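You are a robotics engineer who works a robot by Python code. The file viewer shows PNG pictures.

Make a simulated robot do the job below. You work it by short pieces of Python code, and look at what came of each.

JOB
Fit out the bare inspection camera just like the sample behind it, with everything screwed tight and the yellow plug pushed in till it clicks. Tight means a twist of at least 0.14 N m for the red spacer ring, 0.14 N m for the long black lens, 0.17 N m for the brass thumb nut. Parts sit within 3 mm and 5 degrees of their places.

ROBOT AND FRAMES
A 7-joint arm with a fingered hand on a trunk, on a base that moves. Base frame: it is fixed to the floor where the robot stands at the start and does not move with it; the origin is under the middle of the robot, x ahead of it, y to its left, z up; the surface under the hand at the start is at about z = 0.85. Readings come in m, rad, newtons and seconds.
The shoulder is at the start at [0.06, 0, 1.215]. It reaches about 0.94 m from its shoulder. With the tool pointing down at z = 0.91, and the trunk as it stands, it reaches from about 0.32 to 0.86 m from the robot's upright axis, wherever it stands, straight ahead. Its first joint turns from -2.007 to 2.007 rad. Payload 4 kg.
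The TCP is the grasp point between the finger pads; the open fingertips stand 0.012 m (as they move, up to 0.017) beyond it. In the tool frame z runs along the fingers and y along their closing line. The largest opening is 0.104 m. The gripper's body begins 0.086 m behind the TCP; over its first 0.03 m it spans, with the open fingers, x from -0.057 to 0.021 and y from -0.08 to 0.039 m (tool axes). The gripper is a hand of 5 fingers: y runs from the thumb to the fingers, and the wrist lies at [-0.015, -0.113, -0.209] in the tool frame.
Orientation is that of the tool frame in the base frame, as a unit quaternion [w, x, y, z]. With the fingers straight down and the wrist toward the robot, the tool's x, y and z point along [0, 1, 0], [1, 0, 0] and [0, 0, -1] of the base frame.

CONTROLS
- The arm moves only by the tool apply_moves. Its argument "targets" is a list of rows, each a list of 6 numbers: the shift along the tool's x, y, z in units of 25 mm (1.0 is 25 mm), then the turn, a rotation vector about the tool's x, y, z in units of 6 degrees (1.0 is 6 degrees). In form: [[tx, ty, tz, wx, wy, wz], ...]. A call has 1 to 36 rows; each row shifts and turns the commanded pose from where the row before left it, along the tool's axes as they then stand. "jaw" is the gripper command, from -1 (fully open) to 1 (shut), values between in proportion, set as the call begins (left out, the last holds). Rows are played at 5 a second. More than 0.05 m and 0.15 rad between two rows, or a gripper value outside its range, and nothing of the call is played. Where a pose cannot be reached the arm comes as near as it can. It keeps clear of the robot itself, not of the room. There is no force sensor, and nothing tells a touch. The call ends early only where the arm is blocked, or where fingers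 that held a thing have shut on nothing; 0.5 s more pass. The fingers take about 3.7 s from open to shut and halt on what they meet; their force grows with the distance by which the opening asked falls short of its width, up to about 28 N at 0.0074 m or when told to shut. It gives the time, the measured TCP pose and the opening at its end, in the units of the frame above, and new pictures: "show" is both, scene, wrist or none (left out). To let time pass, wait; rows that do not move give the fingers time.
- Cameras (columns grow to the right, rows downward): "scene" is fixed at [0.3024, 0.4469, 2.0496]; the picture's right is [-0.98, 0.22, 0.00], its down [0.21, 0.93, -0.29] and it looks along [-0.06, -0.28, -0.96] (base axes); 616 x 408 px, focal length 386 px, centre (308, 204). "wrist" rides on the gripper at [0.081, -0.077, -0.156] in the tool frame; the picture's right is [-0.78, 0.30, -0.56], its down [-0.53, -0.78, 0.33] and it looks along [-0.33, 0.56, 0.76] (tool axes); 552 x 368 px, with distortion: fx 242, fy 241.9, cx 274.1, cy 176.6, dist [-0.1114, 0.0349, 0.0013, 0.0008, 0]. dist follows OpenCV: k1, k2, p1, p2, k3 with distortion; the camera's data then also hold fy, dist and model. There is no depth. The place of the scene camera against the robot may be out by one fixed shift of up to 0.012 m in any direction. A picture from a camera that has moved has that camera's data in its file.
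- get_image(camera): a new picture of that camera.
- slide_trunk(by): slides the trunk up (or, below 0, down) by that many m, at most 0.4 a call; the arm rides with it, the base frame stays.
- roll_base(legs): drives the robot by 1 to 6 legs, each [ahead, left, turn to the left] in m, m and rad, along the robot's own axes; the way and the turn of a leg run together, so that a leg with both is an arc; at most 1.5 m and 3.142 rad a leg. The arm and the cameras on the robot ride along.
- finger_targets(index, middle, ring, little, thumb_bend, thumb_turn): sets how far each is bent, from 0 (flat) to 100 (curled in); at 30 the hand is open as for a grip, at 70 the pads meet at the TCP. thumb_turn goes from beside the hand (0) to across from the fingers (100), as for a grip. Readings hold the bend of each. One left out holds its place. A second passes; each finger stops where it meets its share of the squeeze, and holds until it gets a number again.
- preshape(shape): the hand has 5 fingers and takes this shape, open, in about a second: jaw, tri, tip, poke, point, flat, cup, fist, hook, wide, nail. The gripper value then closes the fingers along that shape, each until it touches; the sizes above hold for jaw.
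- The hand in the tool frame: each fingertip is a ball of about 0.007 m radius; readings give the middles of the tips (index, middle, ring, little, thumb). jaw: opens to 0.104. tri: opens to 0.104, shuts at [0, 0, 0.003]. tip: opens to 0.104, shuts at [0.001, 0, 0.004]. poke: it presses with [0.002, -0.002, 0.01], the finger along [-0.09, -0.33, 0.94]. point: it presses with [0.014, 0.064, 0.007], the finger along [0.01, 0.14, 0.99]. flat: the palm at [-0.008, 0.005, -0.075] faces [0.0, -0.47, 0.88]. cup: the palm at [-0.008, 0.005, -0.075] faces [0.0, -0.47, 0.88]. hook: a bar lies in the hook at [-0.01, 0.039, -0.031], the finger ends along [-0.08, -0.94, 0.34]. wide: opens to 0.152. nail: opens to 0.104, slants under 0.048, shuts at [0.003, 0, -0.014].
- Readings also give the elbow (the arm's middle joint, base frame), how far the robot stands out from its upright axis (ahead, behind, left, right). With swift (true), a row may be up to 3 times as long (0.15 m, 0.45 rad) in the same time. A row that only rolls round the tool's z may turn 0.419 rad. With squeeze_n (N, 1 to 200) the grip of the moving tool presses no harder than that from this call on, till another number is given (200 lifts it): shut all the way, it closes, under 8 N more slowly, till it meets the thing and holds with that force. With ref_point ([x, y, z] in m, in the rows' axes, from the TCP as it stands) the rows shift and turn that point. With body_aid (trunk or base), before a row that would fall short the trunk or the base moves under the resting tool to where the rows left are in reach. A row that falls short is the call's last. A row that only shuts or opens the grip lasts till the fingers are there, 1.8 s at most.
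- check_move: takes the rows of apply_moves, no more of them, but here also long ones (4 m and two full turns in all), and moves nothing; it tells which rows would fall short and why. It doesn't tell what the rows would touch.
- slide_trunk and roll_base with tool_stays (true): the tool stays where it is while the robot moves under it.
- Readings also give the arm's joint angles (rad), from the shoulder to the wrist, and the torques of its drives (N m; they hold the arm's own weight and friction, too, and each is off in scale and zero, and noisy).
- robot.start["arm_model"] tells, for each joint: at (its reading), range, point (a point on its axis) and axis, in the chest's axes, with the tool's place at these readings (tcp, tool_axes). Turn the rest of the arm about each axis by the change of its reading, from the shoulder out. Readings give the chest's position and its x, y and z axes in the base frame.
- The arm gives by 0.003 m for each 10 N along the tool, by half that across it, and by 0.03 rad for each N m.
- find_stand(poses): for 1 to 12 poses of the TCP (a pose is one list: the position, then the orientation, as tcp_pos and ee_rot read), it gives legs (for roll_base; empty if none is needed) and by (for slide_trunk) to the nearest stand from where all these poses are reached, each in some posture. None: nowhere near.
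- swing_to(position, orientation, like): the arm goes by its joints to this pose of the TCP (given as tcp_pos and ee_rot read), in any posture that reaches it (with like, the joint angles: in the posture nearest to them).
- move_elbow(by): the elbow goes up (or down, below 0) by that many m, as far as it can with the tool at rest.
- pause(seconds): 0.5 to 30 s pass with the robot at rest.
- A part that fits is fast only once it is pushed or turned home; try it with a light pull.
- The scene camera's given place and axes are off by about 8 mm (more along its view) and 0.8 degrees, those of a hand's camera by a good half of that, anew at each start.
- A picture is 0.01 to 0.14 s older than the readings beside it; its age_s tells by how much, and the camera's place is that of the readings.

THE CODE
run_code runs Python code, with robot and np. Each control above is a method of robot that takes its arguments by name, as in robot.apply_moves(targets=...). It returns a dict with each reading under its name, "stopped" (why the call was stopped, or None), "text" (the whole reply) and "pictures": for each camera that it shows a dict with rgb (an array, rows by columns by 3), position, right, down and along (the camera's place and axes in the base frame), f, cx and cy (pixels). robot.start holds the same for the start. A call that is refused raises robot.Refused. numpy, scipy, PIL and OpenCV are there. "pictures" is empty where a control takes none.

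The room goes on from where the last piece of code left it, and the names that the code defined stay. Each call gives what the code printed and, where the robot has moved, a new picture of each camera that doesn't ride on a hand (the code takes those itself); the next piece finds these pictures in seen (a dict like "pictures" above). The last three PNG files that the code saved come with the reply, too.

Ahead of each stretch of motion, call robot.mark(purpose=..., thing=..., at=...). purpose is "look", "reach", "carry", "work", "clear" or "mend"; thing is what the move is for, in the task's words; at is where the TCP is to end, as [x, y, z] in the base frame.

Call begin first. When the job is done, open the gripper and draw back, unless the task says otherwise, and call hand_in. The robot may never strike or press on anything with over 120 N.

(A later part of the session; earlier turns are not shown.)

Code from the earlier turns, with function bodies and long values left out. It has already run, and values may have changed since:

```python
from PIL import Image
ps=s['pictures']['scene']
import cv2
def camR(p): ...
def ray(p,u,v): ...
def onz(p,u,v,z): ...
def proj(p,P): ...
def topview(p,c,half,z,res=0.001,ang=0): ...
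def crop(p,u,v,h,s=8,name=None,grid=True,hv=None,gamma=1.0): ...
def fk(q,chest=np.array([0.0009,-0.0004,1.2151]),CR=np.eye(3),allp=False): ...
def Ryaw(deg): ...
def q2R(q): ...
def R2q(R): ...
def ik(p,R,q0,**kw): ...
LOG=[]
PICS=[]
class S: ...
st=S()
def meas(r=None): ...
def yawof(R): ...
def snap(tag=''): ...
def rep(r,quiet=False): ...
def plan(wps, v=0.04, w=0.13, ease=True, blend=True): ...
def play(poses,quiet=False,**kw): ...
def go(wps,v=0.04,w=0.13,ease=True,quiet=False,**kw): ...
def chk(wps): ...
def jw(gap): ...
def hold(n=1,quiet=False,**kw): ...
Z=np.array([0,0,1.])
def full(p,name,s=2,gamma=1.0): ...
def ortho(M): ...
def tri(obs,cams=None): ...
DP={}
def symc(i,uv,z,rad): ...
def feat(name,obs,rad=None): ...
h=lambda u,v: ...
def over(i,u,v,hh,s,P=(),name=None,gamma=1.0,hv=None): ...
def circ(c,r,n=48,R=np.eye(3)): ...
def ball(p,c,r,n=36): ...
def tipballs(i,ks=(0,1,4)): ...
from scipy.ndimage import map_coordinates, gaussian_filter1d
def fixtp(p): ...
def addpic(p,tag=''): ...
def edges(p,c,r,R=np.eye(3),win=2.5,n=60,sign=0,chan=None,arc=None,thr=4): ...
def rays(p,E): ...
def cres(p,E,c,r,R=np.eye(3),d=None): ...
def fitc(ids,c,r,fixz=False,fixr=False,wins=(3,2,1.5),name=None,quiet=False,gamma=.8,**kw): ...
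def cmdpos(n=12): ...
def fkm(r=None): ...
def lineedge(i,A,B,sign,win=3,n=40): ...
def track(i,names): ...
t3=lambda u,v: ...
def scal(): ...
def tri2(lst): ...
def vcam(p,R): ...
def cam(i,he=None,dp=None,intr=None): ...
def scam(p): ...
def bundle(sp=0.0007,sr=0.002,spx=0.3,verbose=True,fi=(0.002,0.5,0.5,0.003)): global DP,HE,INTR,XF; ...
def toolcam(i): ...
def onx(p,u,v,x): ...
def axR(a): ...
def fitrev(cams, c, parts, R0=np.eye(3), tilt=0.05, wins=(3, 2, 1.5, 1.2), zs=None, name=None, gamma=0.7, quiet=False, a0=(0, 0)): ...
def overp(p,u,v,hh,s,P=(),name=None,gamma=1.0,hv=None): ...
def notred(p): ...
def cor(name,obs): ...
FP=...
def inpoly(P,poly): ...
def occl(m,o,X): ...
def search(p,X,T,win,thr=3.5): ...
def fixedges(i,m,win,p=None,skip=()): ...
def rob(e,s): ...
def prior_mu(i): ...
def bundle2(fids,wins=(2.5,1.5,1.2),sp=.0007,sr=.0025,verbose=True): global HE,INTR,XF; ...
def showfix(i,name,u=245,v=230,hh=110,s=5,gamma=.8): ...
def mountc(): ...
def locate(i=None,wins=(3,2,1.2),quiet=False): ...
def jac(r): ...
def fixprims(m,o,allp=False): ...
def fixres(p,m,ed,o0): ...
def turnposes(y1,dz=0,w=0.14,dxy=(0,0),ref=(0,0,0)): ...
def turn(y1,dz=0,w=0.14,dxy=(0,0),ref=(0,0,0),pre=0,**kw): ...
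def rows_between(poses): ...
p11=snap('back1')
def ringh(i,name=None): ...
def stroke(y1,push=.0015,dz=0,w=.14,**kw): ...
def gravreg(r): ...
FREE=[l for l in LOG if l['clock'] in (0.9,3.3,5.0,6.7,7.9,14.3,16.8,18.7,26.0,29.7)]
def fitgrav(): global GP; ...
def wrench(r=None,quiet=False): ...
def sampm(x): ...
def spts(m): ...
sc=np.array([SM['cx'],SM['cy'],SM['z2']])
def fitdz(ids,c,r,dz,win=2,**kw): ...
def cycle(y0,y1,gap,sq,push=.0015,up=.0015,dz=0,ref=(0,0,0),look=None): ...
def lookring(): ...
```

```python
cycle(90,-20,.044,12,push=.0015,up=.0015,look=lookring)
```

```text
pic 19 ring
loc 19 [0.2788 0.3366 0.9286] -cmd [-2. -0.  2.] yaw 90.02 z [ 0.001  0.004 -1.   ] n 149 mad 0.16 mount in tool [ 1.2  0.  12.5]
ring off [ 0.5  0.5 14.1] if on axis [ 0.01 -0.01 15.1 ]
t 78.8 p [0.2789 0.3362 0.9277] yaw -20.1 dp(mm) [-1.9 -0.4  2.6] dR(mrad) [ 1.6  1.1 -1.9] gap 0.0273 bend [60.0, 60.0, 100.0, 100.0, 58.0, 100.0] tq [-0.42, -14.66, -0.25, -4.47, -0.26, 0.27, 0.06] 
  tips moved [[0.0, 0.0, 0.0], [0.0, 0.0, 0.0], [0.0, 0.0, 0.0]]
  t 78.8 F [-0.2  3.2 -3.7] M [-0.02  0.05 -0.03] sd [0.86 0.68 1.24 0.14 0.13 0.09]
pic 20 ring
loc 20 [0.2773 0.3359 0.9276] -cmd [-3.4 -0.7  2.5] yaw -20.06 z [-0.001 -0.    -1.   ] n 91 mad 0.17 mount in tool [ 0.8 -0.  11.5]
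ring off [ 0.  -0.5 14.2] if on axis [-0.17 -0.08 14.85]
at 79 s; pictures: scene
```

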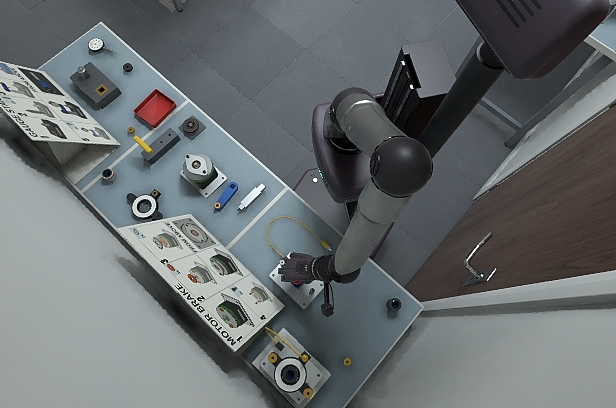

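```python
for k in range(2):
    cycle(90,-20,.044,12,push=.001,up=.001,look=lookring)
    if wrench(quiet=True)[5]<-.15: break
```

```text
pic 21 ring
loc 21 [0.2794 0.3375 0.9267] -cmd [-1.4  0.9  0.7] yaw 89.99 z [ 0.001  0.001 -1.   ] n 145 mad 0.14 mount in tool [ 1.8 -0.9 10.7]
ring off [ 0.6  0.4 13.8] if on axis [ 0.06 -0.06 14.79]
t 90.1 p [0.2788 0.3352 0.9264] yaw -20.0 dp(mm) [-2.  -1.4  1.3] dR(mrad) [-2.8  0.5  0.9] gap 0.0252 bend [60.0, 61.0, 100.0, 100.0, 58.0, 100.0] tq [-0.52, -16.74, -1.05, -4.51, -0.38, -0.2, 0.07] 
  tips moved [[-0.6, 0.0, 1.0], [0.0, 0.0, 0.0], [0.0, 0.0, 0.0]]
  t 90.1 F [-1.2  2.4  2.5] M [ 0.01  0.07 -0.01] sd [0.87 0.68 1.26 0.14 0.13 0.09]
pic 22 ring
loc 22 [0.2783 0.3348 0.9266] -cmd [-2.4 -1.9  1.5] yaw -19.93 z [-0.    -0.003 -1.   ] n 96 mad 0.15 mount in tool [ 1.6 -1.4 10.5]
ring off [-0.1 -0.7 13.9] if on axis [-0.39 -0.18 14.75]
pic 23 ring
loc 23 [0.2794 0.338  0.9282] -cmd [-1.4  1.4  2.1] yaw 89.97 z [-0.007  0.003 -1.   ] n 154 mad 0.15 mount in tool [ 1.8 -1.3 12.1]
ring off [ 0.6  0.6 13.3] if on axis [ 0.01 -0.01 14.44]
t 101.1 p [0.2777 0.335  0.9286] yaw -19.9 dp(mm) [-3.1 -1.6  3.5] dR(mrad) [-4.9 -3.4  0.9] gap 0.0283 bend [60.0, 61.0, 100.0, 100.0, 58.0, 100.0] tq [-1.26, -15.47, 0.65, -4.56, -0.15, 0.54, 0.04] 
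  tips moved [[1.6, 0.4, -1.4], [-1.1, 0.4, -0.6], [-1.6, 1.3, -1.5]]
  t 101.1 F [-2.7  3.8 -2.1] M [ 0.    0.05 -0.02] sd [0.87 0.68 1.25 0.14 0.13 0.09]
pic 24 ring
loc 24 [0.2776 0.3356 0.9274] -cmd [-3.2 -1.   2.3] yaw -19.93 z [ 0.003 -0.007 -1.   ] n 92 mad 0.18 mount in tool [ 1.1 -0.4 11.3]
ring off [ 0.1 -0.3 14.2] if on axis [-0.08 -0.04 14.6 ]
at 101 s; pictures: scene
```

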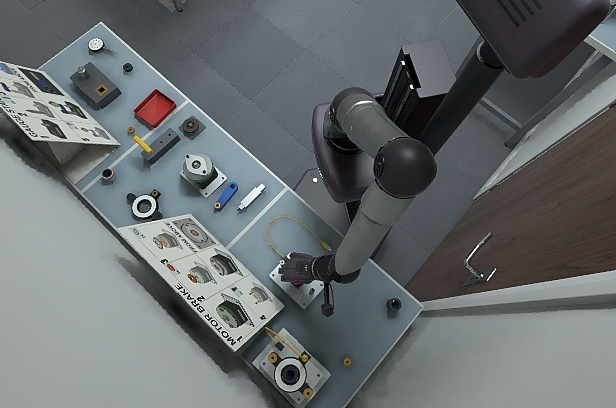

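```python
cycle(90,-20,.044,12,push=.001,up=.0008,look=lookring)
```

```text
pic 25 ring
loc 25 [0.2796 0.3367 0.9285] -cmd [-1.2  0.1  2.7] yaw 90.05 z [ 0.     0.001 -1.   ] n 155 mad 0.19 mount in tool [ 2.  -0.  12.5]
ring off [ 0.4  0.6 13.3] if on axis [-0.09  0.09 14.25]
t 112.0 p [0.2774 0.336  0.9275] yaw -20.0 dp(mm) [-3.4 -0.6  2.6] dR(mrad) [0.5 2.8 0.9] gap 0.0285 bend [60.0, 61.0, 100.0, 100.0, 58.0, 100.0] tq [-0.03, -16.61, -1.17, -5.67, -0.59, 0.21, 0.21] 
  tips moved [[-1.3, -0.7, -1.3], [0.0, 0.0, 0.0], [-0.7, -0.7, 0.2]]
  t 112.0 F [ 1.4  4.7 -0.2] M [ 0.03  0.06 -0.04] sd [0.86 0.68 1.25 0.14 0.13 0.09]
pic 26 ring
loc 26 [0.277  0.3358 0.9276] -cmd [-3.8 -0.8  2.8] yaw -19.96 z [-0.002 -0.001 -1.   ] n 94 mad 0.19 mount in tool [ 1.1  0.3 11.6]
ring off [-0.  -0.7 13.5] if on axis [-0.26 -0.12 14.32]
at 112 s; pictures: scene
```

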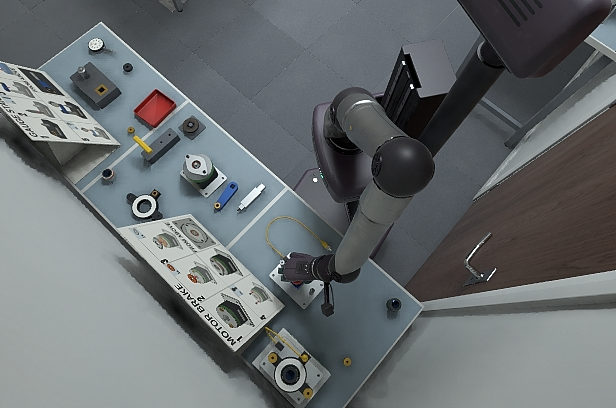

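```python
cycle(90,-20,.044,12,push=.001,up=.0008,look=lookring)
Image.fromarray(np.hstack([crop(p11,258,222,35,8,gamma=.7),crop(PICS[-2],258,222,35,8,gamma=.7),crop(PICS[-1],258,222,35,8,gamma=.7)])).save('a.png')
```

```text
pic 27 ring
loc 27 [0.2797 0.3367 0.9296] -cmd [-1.1  0.1  3.9] yaw 90.16 z [ 0.    -0.001 -1.   ] n 166 mad 0.19 mount in tool [ 2.1 -0.  13.5]
ring off [ 0.4  0.4 13.4] if on axis [-0.03  0.03 14.22]
t 123.1 p [0.2785 0.3375 0.9295] yaw -19.8 dp(mm) [-2.3  0.9  4.8] dR(mrad) [1.6 1.1 3.7] gap 0.0267 bend [60.0, 59.0, 100.0, 100.0, 59.0, 100.0] tq [-0.04, -15.1, -0.26, -2.25, 0.14, -0.22, 0.0] 
  tips moved [[-0.7, -1.1, -0.6], [-0.2, 0.7, 1.2], [1.2, 0.4, 0.6]]
  t 123.1 F [-2.8 -0.3 -1.1] M [ 0.06  0.13 -0.09] sd [0.87 0.69 1.25 0.14 0.13 0.09]
pic 28 ring
loc 28 [0.2773 0.3381 0.9283] -cmd [-3.5  1.5  3.6] yaw -19.76 z [-0.002  0.001 -1.   ] n 90 mad 0.17 mount in tool [-1.3  0.8 12.2]
ring off [ 0.1 -0.7 13.3] if on axis [-0.16 -0.08 14.23]
at 123 s; pictures: scene, a.png
```

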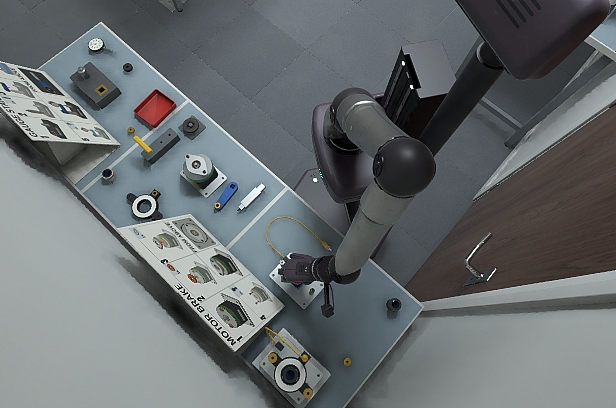

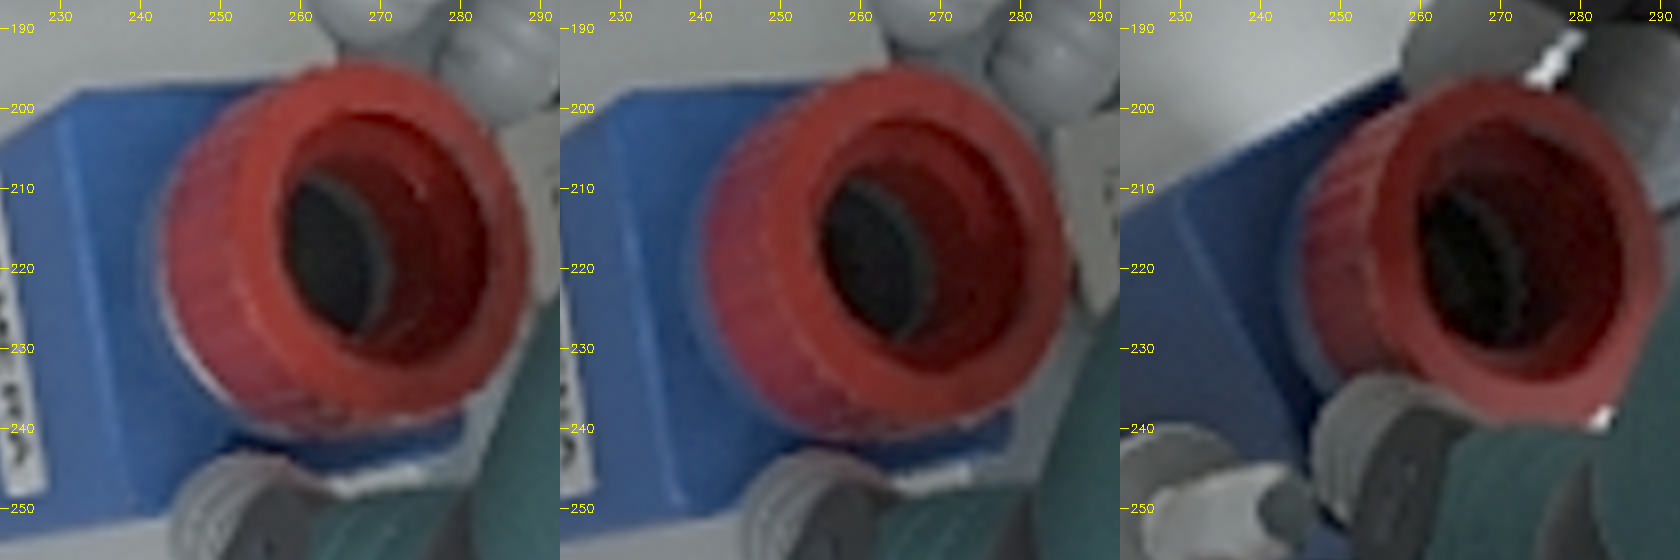

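```python
def unwrap(i,c,r,z0,z1,a0=None,span=80,W=800,H=60):
    p=cam(i); a0=np.degrees(np.arctan2(*(p['position']-c)[[1,0]])) if a0 is None else a0
    A,Zz=np.meshgrid(np.radians(np.linspace(a0-span,a0+span,W)),np.linspace(z1,z0,H))
    m=proj(p,c+np.c_[r*np.cos(A.ravel()),r*np.sin(A.ravel()),Zz.ravel()]).reshape(H,W,2).astype(np.float32)
    im=cv2.remap(p['rgb'].astype(np.float32),m[...,0],m[...,1],cv2.INTER_CUBIC).mean(2); pr=im.mean(0); hp=pr-gaussian_filter1d(pr,30)
    return im,hp
def showun(ids,c,r,z0,z1,a0,name):
    rows=[]
    for i in ids:
        im,hp=unwrap(i,c,r,z0,z1,a0); im=im-cv2.GaussianBlur(im,(0,0),sigmaX=30,sigmaY=.1); im=np.clip(128+im*12,0,255).astype(np.uint8); im[-18:]=np.clip(128+hp*20,0,255); im[-2:]=0; cv2.putText(im,str(i),(2,15),0,.5,255,1); rows.append(im)
    im=np.vstack(rows)
    if name: Image.fromarray(im).save(name)
    return im
a=showun([10,12,13,16,18,20,22,24,26,28],mountc(),.0178,.004,.012,114,None); b=showun([9,11,11,15,17,19,21,23,25,27],mountc(),.0178,.004,.012,225,None)
Image.fromarray(np.hstack([a,b])).save('a.png')
```

```text
at 123 s; pictures: a.png
```

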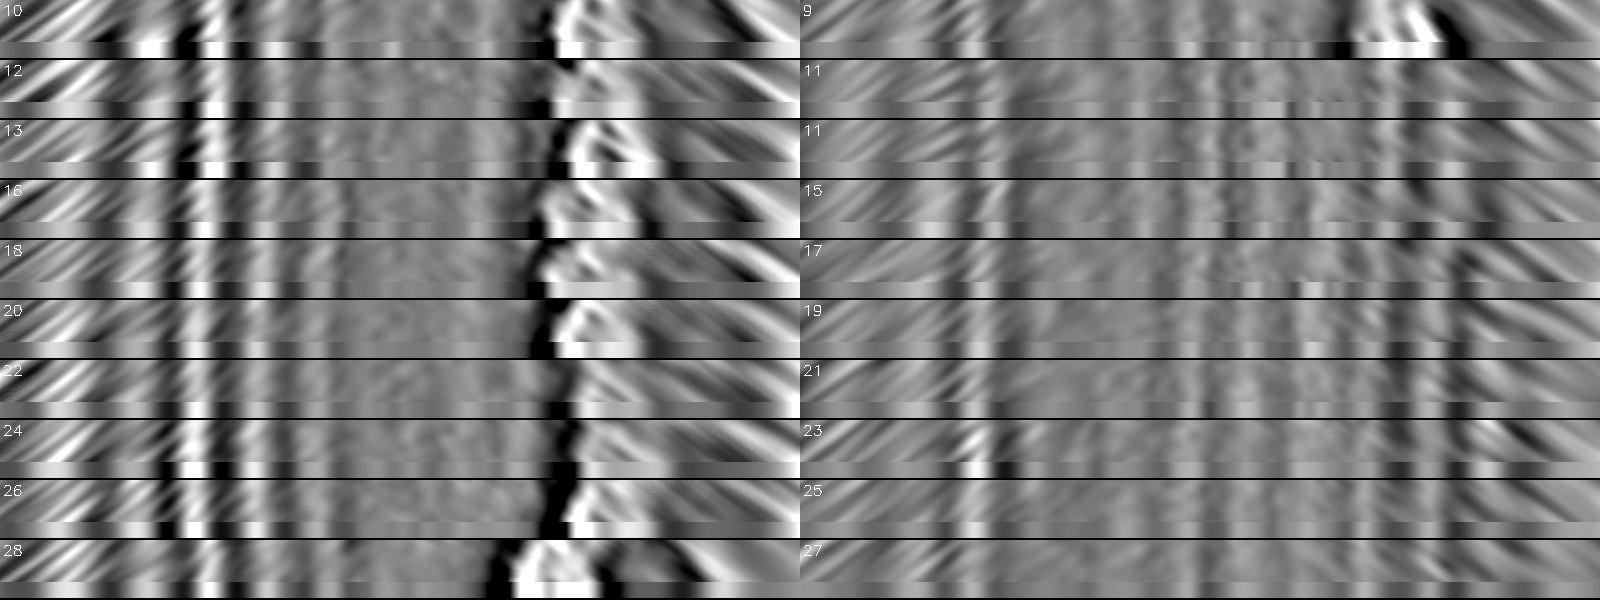

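```python
cycle(10,-20,.044,22,push=.0005,up=-.0005)
lookring()
a=showun([26,28,len(PICS)-1],mountc(),.0178,.004,.012,114,'a.png')
```

```text
t 130.8 p [0.2799 0.338  0.9276] yaw -19.5 dp(mm) [-0.9  1.4  3.9] dR(mrad) [2.1 3.9 9.2] gap 0.0251 bend [62.0, 60.0, 100.0, 100.0, 58.0, 100.0] tq [1.18, -15.62, -1.94, -2.06, -0.04, -1.29, 0.16] 
  tips moved [[2.1, -1.6, -1.1], [-0.4, 0.3, 0.5], [-4.5, -0.5, -0.4]]
  t 130.8 F [-0.3 -2.2  2.5] M [ 0.03  0.06 -0.24] sd [0.86 0.69 1.25 0.14 0.13 0.09]
pic 29 ring
loc 29 [0.2782 0.3381 0.927 ] -cmd [-2.6  1.5  3.3] yaw -19.48 z [-0.003  0.001 -1.   ] n 89 mad 0.14 mount in tool [-1.5 -0.1 10.9]
ring off [ 0.1 -0.6 13.5] if on axis [-0.16 -0.07 14.27]
at 131 s; pictures: scene, a.png
```

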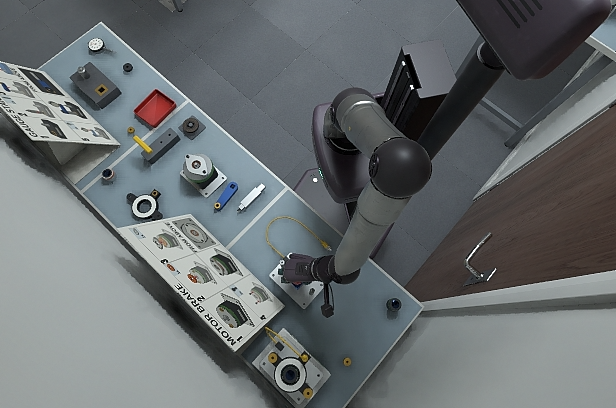

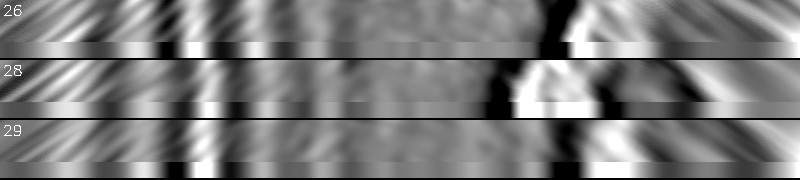

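```python
ZT=0.851
U=np.array([np.cos(FP['th']),np.sin(FP['th']),0]); V=np.array([-U[1],U[0],0])
def uv_(X): return np.array([X@U,X@V,X[2]]).round(4)
for i,q in ((6,(400,22)),(6,(800,147)),(7,(400,8)),(7,(860,165)),(6,(92,300)),(6,(100,900))): print(i,uv_(onz(cam(i),*t3(*q),ZT)))
green=[-.5,1,-.5]
for dz,r in((.056,.019),):
    c_,R_,x_=fitrev([cam(i) for i in (6,7,8,11)],sc+Z*dz,[dict(dz=0,r=.019,sr=.002,arc=('far',0),sign=1),dict(dz=-.002,sdz=.002,r=.02,sr=.002,arc=('near',0),sign=-1,chan=[.5,-1,.5])],tilt=1e-4,name='a.png'); print(c_-sc)
for z in (.893,.897,.901): print(z,onz(cam(6),89.5,9.5,z),uv_(onz(cam(6),89.5,9.5,z)))
L0=onz(cam(6),89.5,9.5,.897)
Image.fromarray(np.hstack([over(i,80,28,30,10,[np.vstack([circ(L0,.0195),circ(L0-Z*.01,.0195),circ(L0-Z*.042,.018)])],gamma=.6) for i in (6,7,8)])).save('b.png')
full(PICS[29],'c.png');
```

```text
6 [0.3445 0.4577 0.851 ]
6 [0.6169 0.4439 0.851 ]
7 [0.3426 0.4434 0.851 ]
7 [0.6175 0.4432 0.851 ]
6 [0.2207 0.261  0.851 ]
6 [0.2188 0.0442 0.851 ]
rev c [0.3423 0.5729 1.0445] +- [0.4 0.9 0.2] axis [-0. -0.  1.] +- [0. 0.] dz [-0.  -1.8] r [16.72 16.58] mad 0.17 n 224
[0.0003 0.0007 0.0586]
0.893 [0.0119 0.4713 0.893 ] [0.2835 0.3767 0.893 ]
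0.897 [0.0146 0.4674 0.897 ] [0.2834 0.372  0.897 ]
0.901 [0.0173 0.4635 0.901 ] [0.2834 0.3672 0.901 ]
at 131 s; pictures: a.png, b.png, c.png
```

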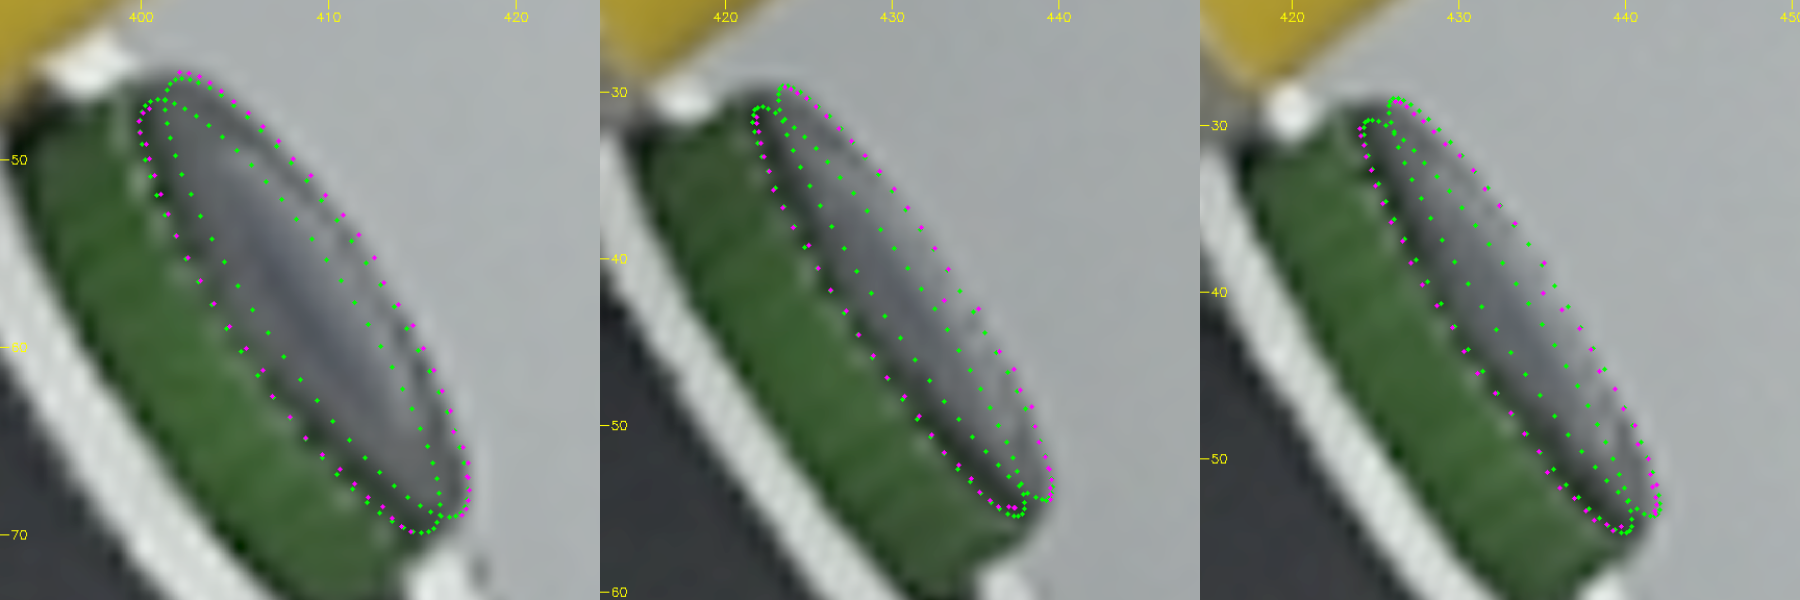

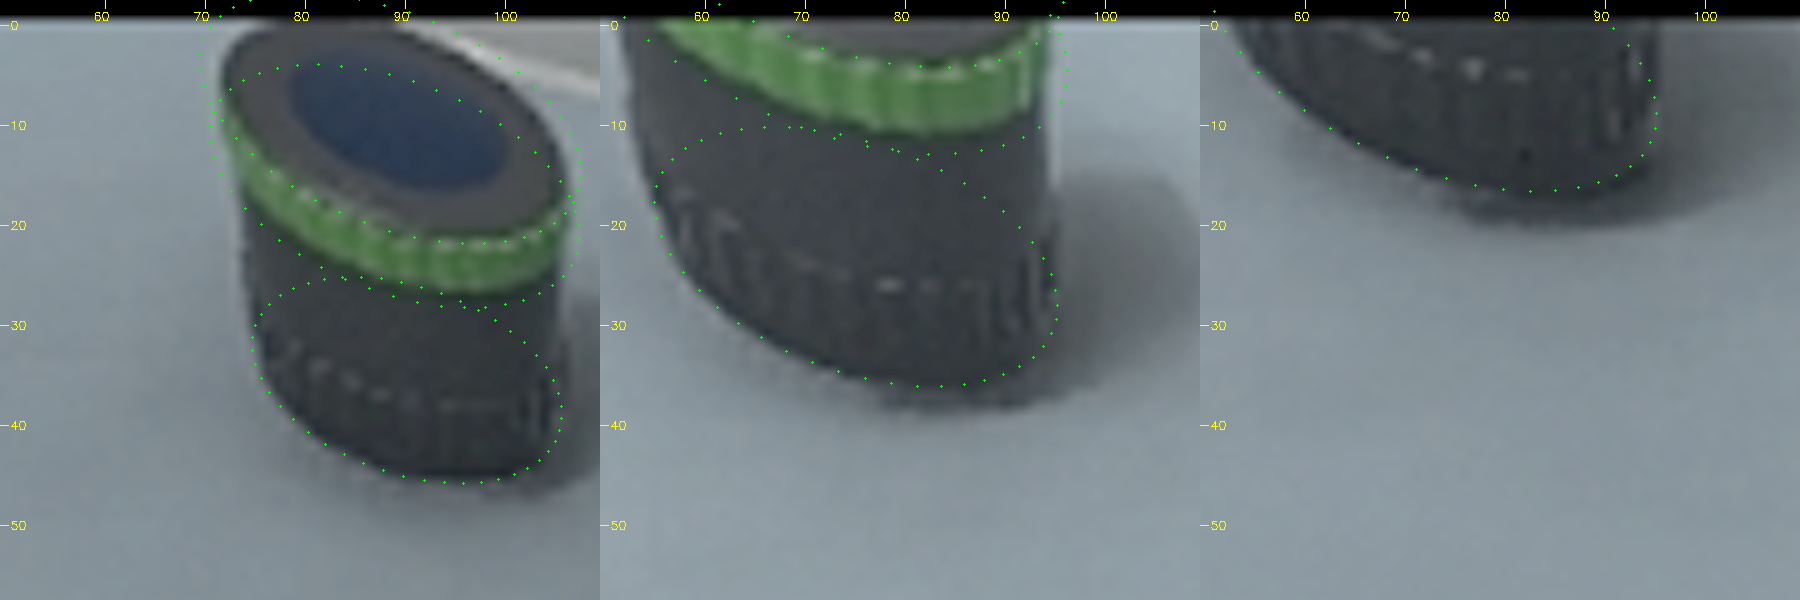

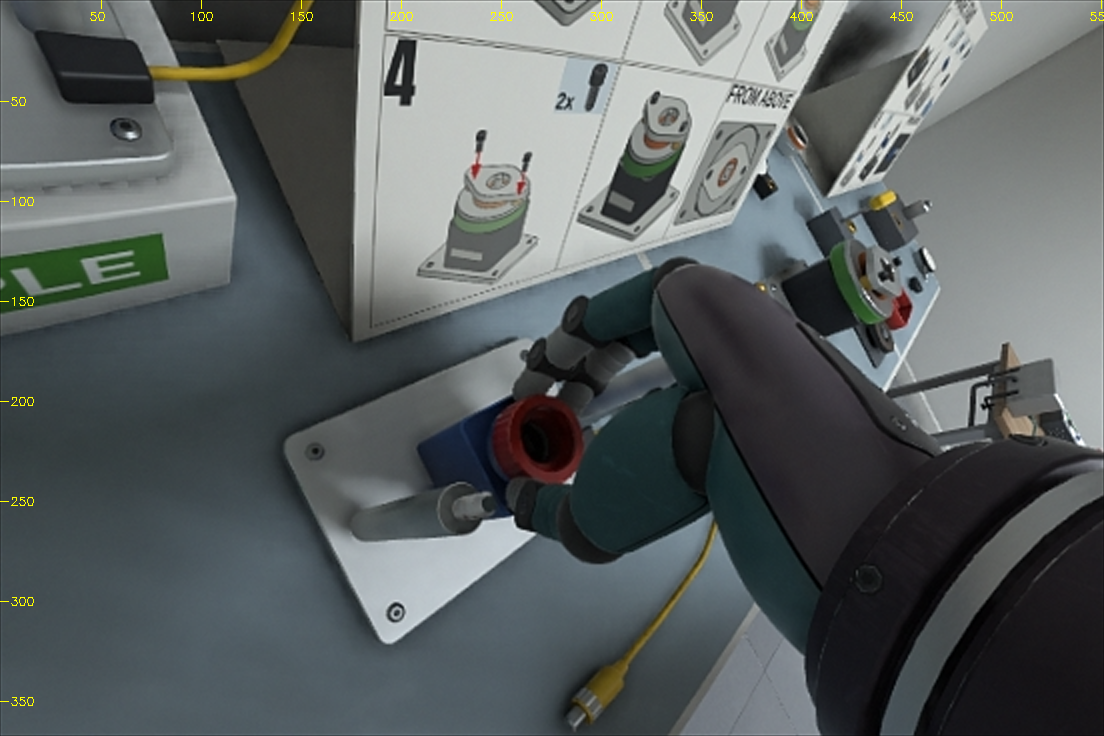

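```python
W=[(st.cp+Z*.075,Ryaw(-5)),([0.03,0.455,0.985],Ryaw(78)),([0.018,0.466,0.935],Ryaw(80))]
chk(W+[([0.017,0.467,0.89],Ryaw(80))])
r=robot.check_move(targets=rows_between([(st.cp,st.cR)]+[(np.array(p,float),R) for p,R in W+[([0.017,0.467,0.89],Ryaw(80))]]))
if 'every row is in reach' in r:
    robot.mark(purpose='clear',thing='red spacer ring',at=list(st.cp+Z*.075))
    hold(1,jaw=jw(.05)); FREE.append(LOG[-1])
    robot.mark(purpose='reach',thing='long black lens',at=[0.015,0.467,0.893])
    go(W); FREE.append(LOG[-1]); p=snap('above lens'); iL=len(PICS)-1
    over(iL,276,184,276,3,[circ(L0,.018),tipballs(iL)],'a.png',hv=184,gamma=.7)
```

```text
every row is in reach
fingertips at the last pose, as now bent (base frame): [[0.009, 0.487, 0.89], [0.029, 0.486, 0.889], [0.039, 0.459, 0.959], [0.051, 0.455, 0.964], [0.015, 0.444, 0.891]]
t 132.4 p [0.2786 0.3381 0.9271] yaw -19.8 dp(mm) [-2.2  1.5  3.4] dR(mrad) [2.1 3.9 3.7] gap 0.0504 bend [51.0, 51.0, 95.0, 96.0, 50.0, 100.0] tq [0.12, -15.38, -1.41, -3.01, -0.39, -0.67, 0.04] 
t 136.5 p [0.0156 0.4689 0.9386] yaw 79.9 dp(mm) [-2.4  2.9  3.6] dR(mrad) [ 2.2  1.8 -1.7] gap 0.0504 bend [51.0, 51.0, 95.0, 96.0, 50.0, 100.0] tq [-0.47, -14.82, 0.67, -3.88, -0.15, -0.65, -0.05] 
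pic 30 above lens
at 136 s; pictures: scene, a.png
```

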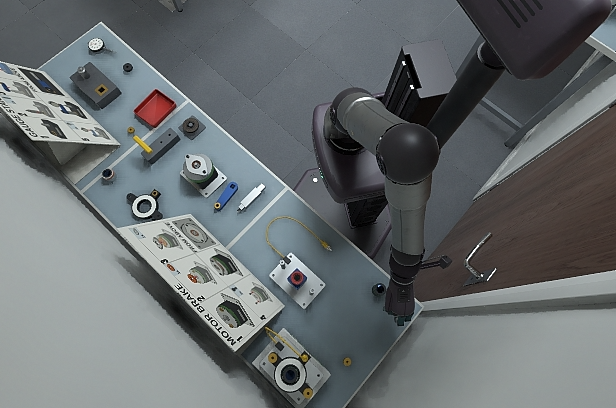

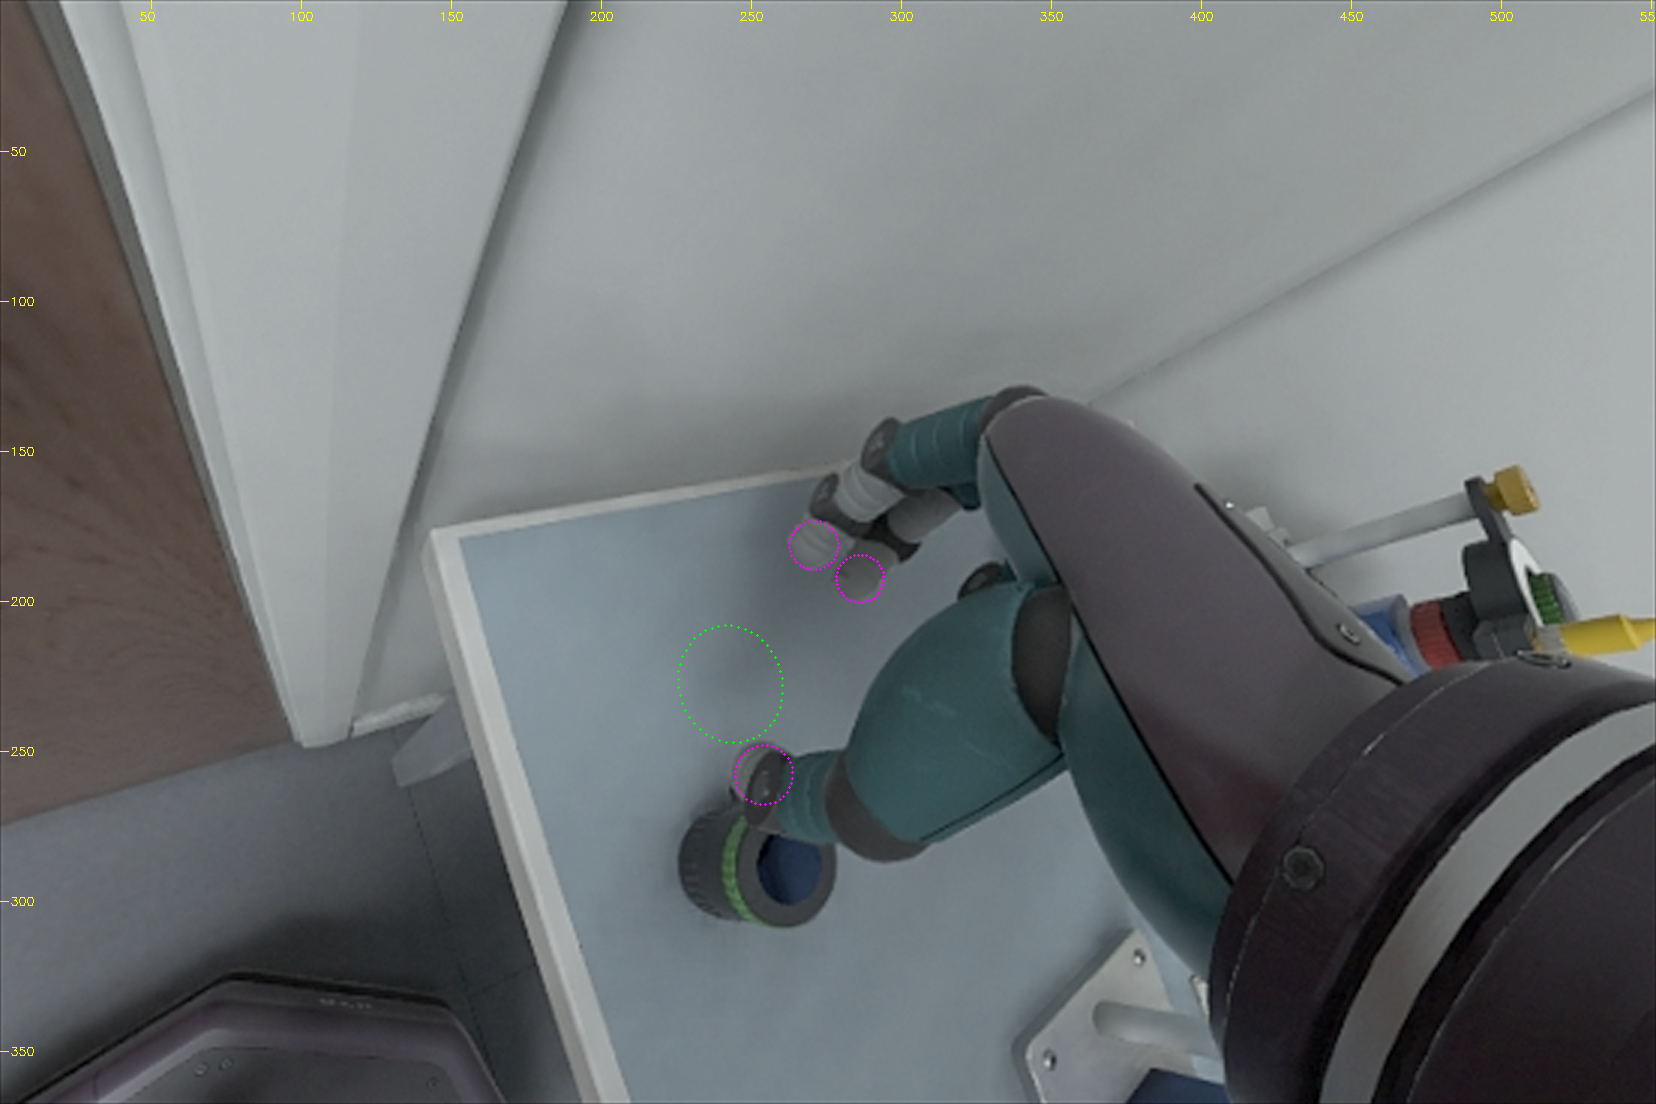

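```python
p=snap('above lens again'); iL2=len(PICS)-1
print(np.abs(PICS[iL]['rgb'][260:320,220:290].astype(float)-p['rgb'][260:320,220:290]).mean())
L1=onz(cam(iL),262,286.5,.897); print(L1,uv_(L1))
LENS=[dict(dz=0,r=.017,sr=.001,arc=('far',0.1),sign=1),dict(dz=-.001,sdz=.001,r=.0172,sr=.001,arc=('near',0.2),sign=1,chan=green),dict(dz=0,r=.0115,sr=.001,sign=1,chan=[1,0,-1]),dict(dz=-.043,sdz=.002,r=.0178,sr=.0005,sign=1,arc=('near',.2)),dict(dz=-.009,sdz=.001,r=.0178,sr=.0005,sign=-1,chan=green,arc=('near',.3))]
lc,lR,lx=fitrev([cam(iL)],L1,[dict(q,keep=lambda E:E[:,1]>281) for q in LENS],tilt=1e-4,zs=1e-4,name='a.png')
s_=robot.get_image(camera='scene')['pictures']['scene']
Image.fromarray(np.vstack([crop(ps,230,220,200,3,hv=190),crop(s_,230,220,200,3,hv=190)])).resize((900,1710)).save('b.png')
```

```text
pic 31 above lens again
1.541984126984127
[0.0448 0.4211 0.897 ] [0.281  0.3168 0.897 ]
rev c [0.0458 0.4203 0.897 ] +- [0.3 0.2 0.1] axis [-0. -0.  1.] +- [0. 0.] dz [ -0.   -1.4   0.  -42.4  -8.8] r [17.27 17.46 11.32 17.57 17.85] mad 0.11 n 89
at 136 s; pictures: a.png, b.png
```

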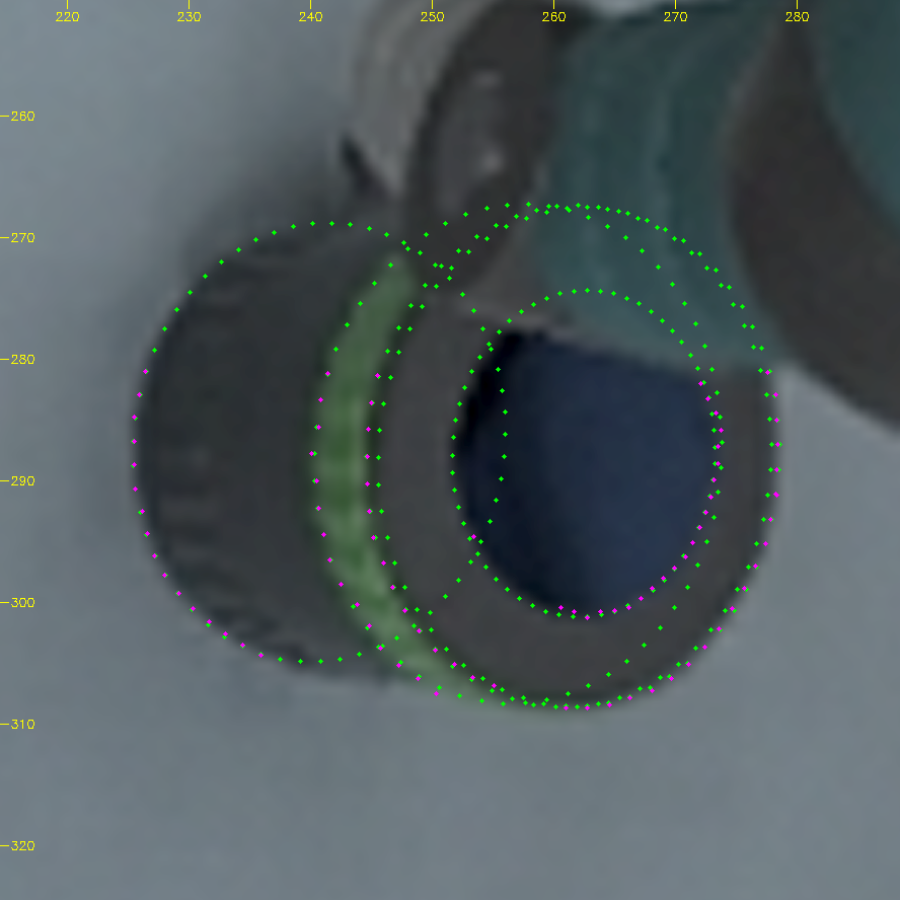

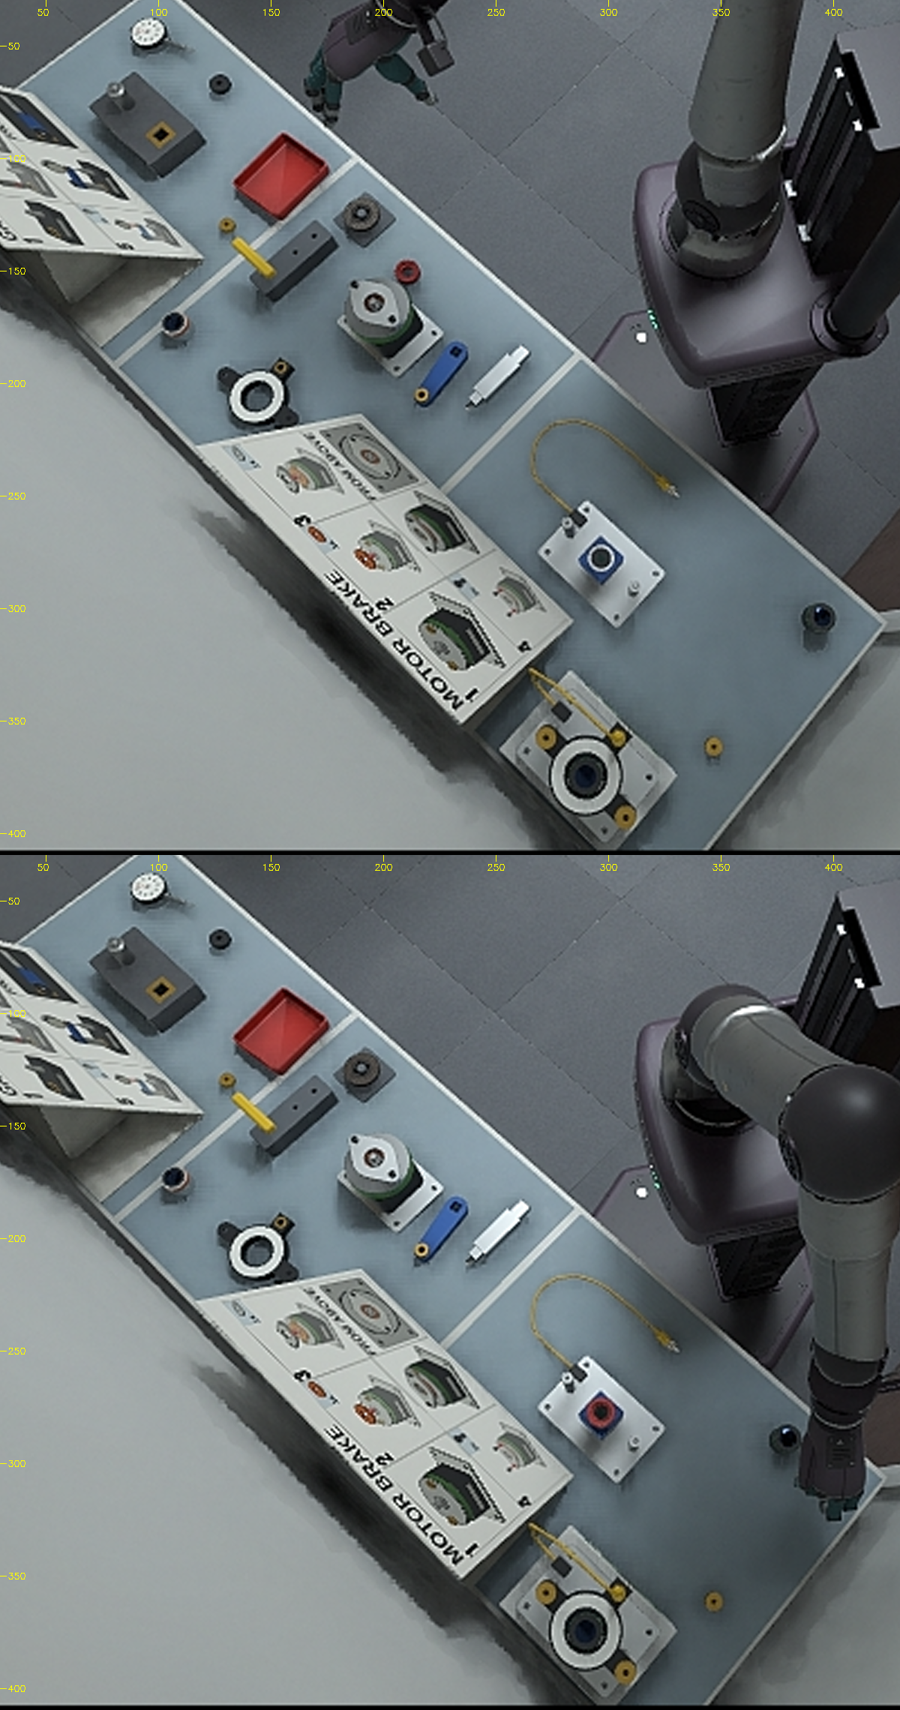

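```python
def lastoff(i=-1):
    i%=len(PICS); c=cam(i,dp=DP.get(i,prior_mu(i))); return c['tp']-PICS[i]['cp']
_snap=snap
def snap(tag=''):
    p=_snap(tag); i=len(PICS)-1; DP[i]=prior_mu(i); return i
off=lastoff(); print(off)
robot.mark(purpose='reach',thing='long black lens',at=[0.046,0.420,0.892])
go([(np.array([0.046,0.421,0.935])-off,Ryaw(108)),(np.array([0.0465,0.4207,0.917])-off,Ryaw(115))],v=.025); FREE.append(LOG[-1]); i=snap('over lens')
LENS=[dict(q,dz=lx[5+k],r=lx[10+k],sdz=1e-6 if k==0 else .0005,sr=.0002) for k,q in enumerate(LENS)]
lc2,lR,lx2=fitrev([cam(i)],lc,LENS,tilt=1e-4,zs=.001,name='a.png'); c=cam(i); print(c['tR'].T@(lc2-c['tp']))
```

```text
[-0.0022  0.0023  0.0036]
t 138.4 p [0.0468 0.4186 0.9177] yaw 115.3 dp(mm) [-1.9  0.2  4.3] dR(mrad) [ 0.9 -3.9  5.1] gap 0.0504 bend [51.0, 51.0, 95.0, 96.0, 50.0, 100.0] tq [0.2, -14.07, 3.31, -2.28, -0.14, -0.66, 0.0] 
pic 32 over lens
rev c [0.0446 0.422  0.897 ] +- [0.5 0.7 1. ] axis [-0. -0.  1.] +- [0. 0.] dz [ -0.   -1.4   0.  -42.4  -8.8] r [17.26 17.46 11.32 17.56 17.85] mad 0.42 n 10
[0.0008 0.0034 0.021 ]
at 138 s; pictures: scene, a.png
```

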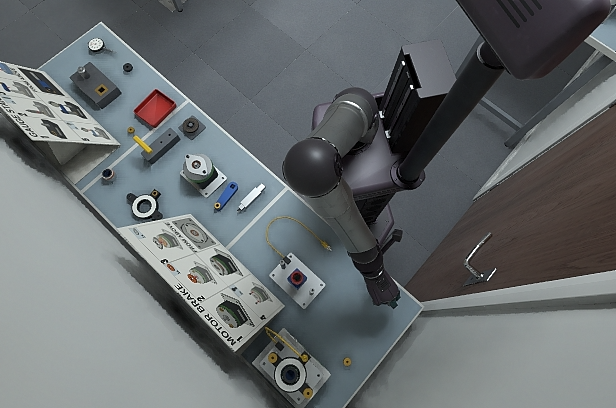

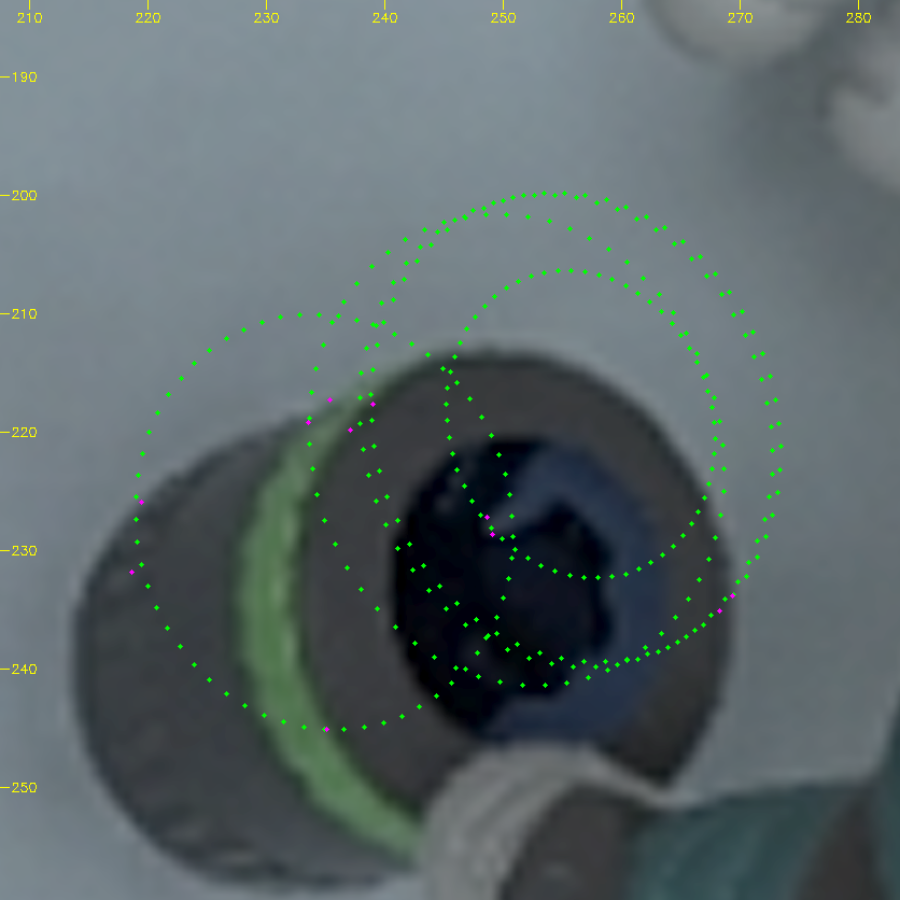

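```python
LK=[dict(q,keep=lambda E:(E[:,1]<244)|(E[:,0]<240)) for q in LENS]
lc2,lR,lx2=fitrev([cam(i)],onz(cam(i),251.5,233.5,.897),LK,tilt=.05,zs=.003); print(uv_(lc2))
rep(robot.pause(seconds=.5)); i=snap('over lens')
lc3,lR,lx2=fitrev([cam(i)],lc2,LK,tilt=.05,zs=.003,name='a.png'); c=cam(i); print(c['tR'].T@(lc3-c['tp']))
```

```text
rev c [0.051  0.4095 0.8977] +- [0.3 0.6 1.2] axis [ 0.003 -0.004  1.   ] +- [0.01  0.008] dz [ -0.   -1.4   0.1 -42.4  -8.8] r [17.29 17.42 11.34 17.58 17.89] mad 0.10 n 113
[0.2794 0.3037 0.8977]
t 138.9 p [0.0471 0.4187 0.9172] yaw 115.2 dp(mm) [-1.6  0.3  3.8] dR(mrad) [ 0.4 -2.   3.2] gap 0.0504 bend [51.0, 51.0, 95.0, 96.0, 50.0, 100.0] tq [-0.01, -14.5, 3.52, -2.53, -0.13, -0.71, 0.05] 
pic 33 over lens
rev c [0.0509 0.4097 0.8975] +- [0.3 0.6 1.2] axis [ 0.001 -0.001  1.   ] +- [0.01  0.008] dz [ -0.   -1.5   0.1 -42.4  -8.7] r [17.29 17.43 11.34 17.56 17.85] mad 0.10 n 110
[ 0.0006 -0.0105  0.02  ]
at 139 s; pictures: scene, a.png
```

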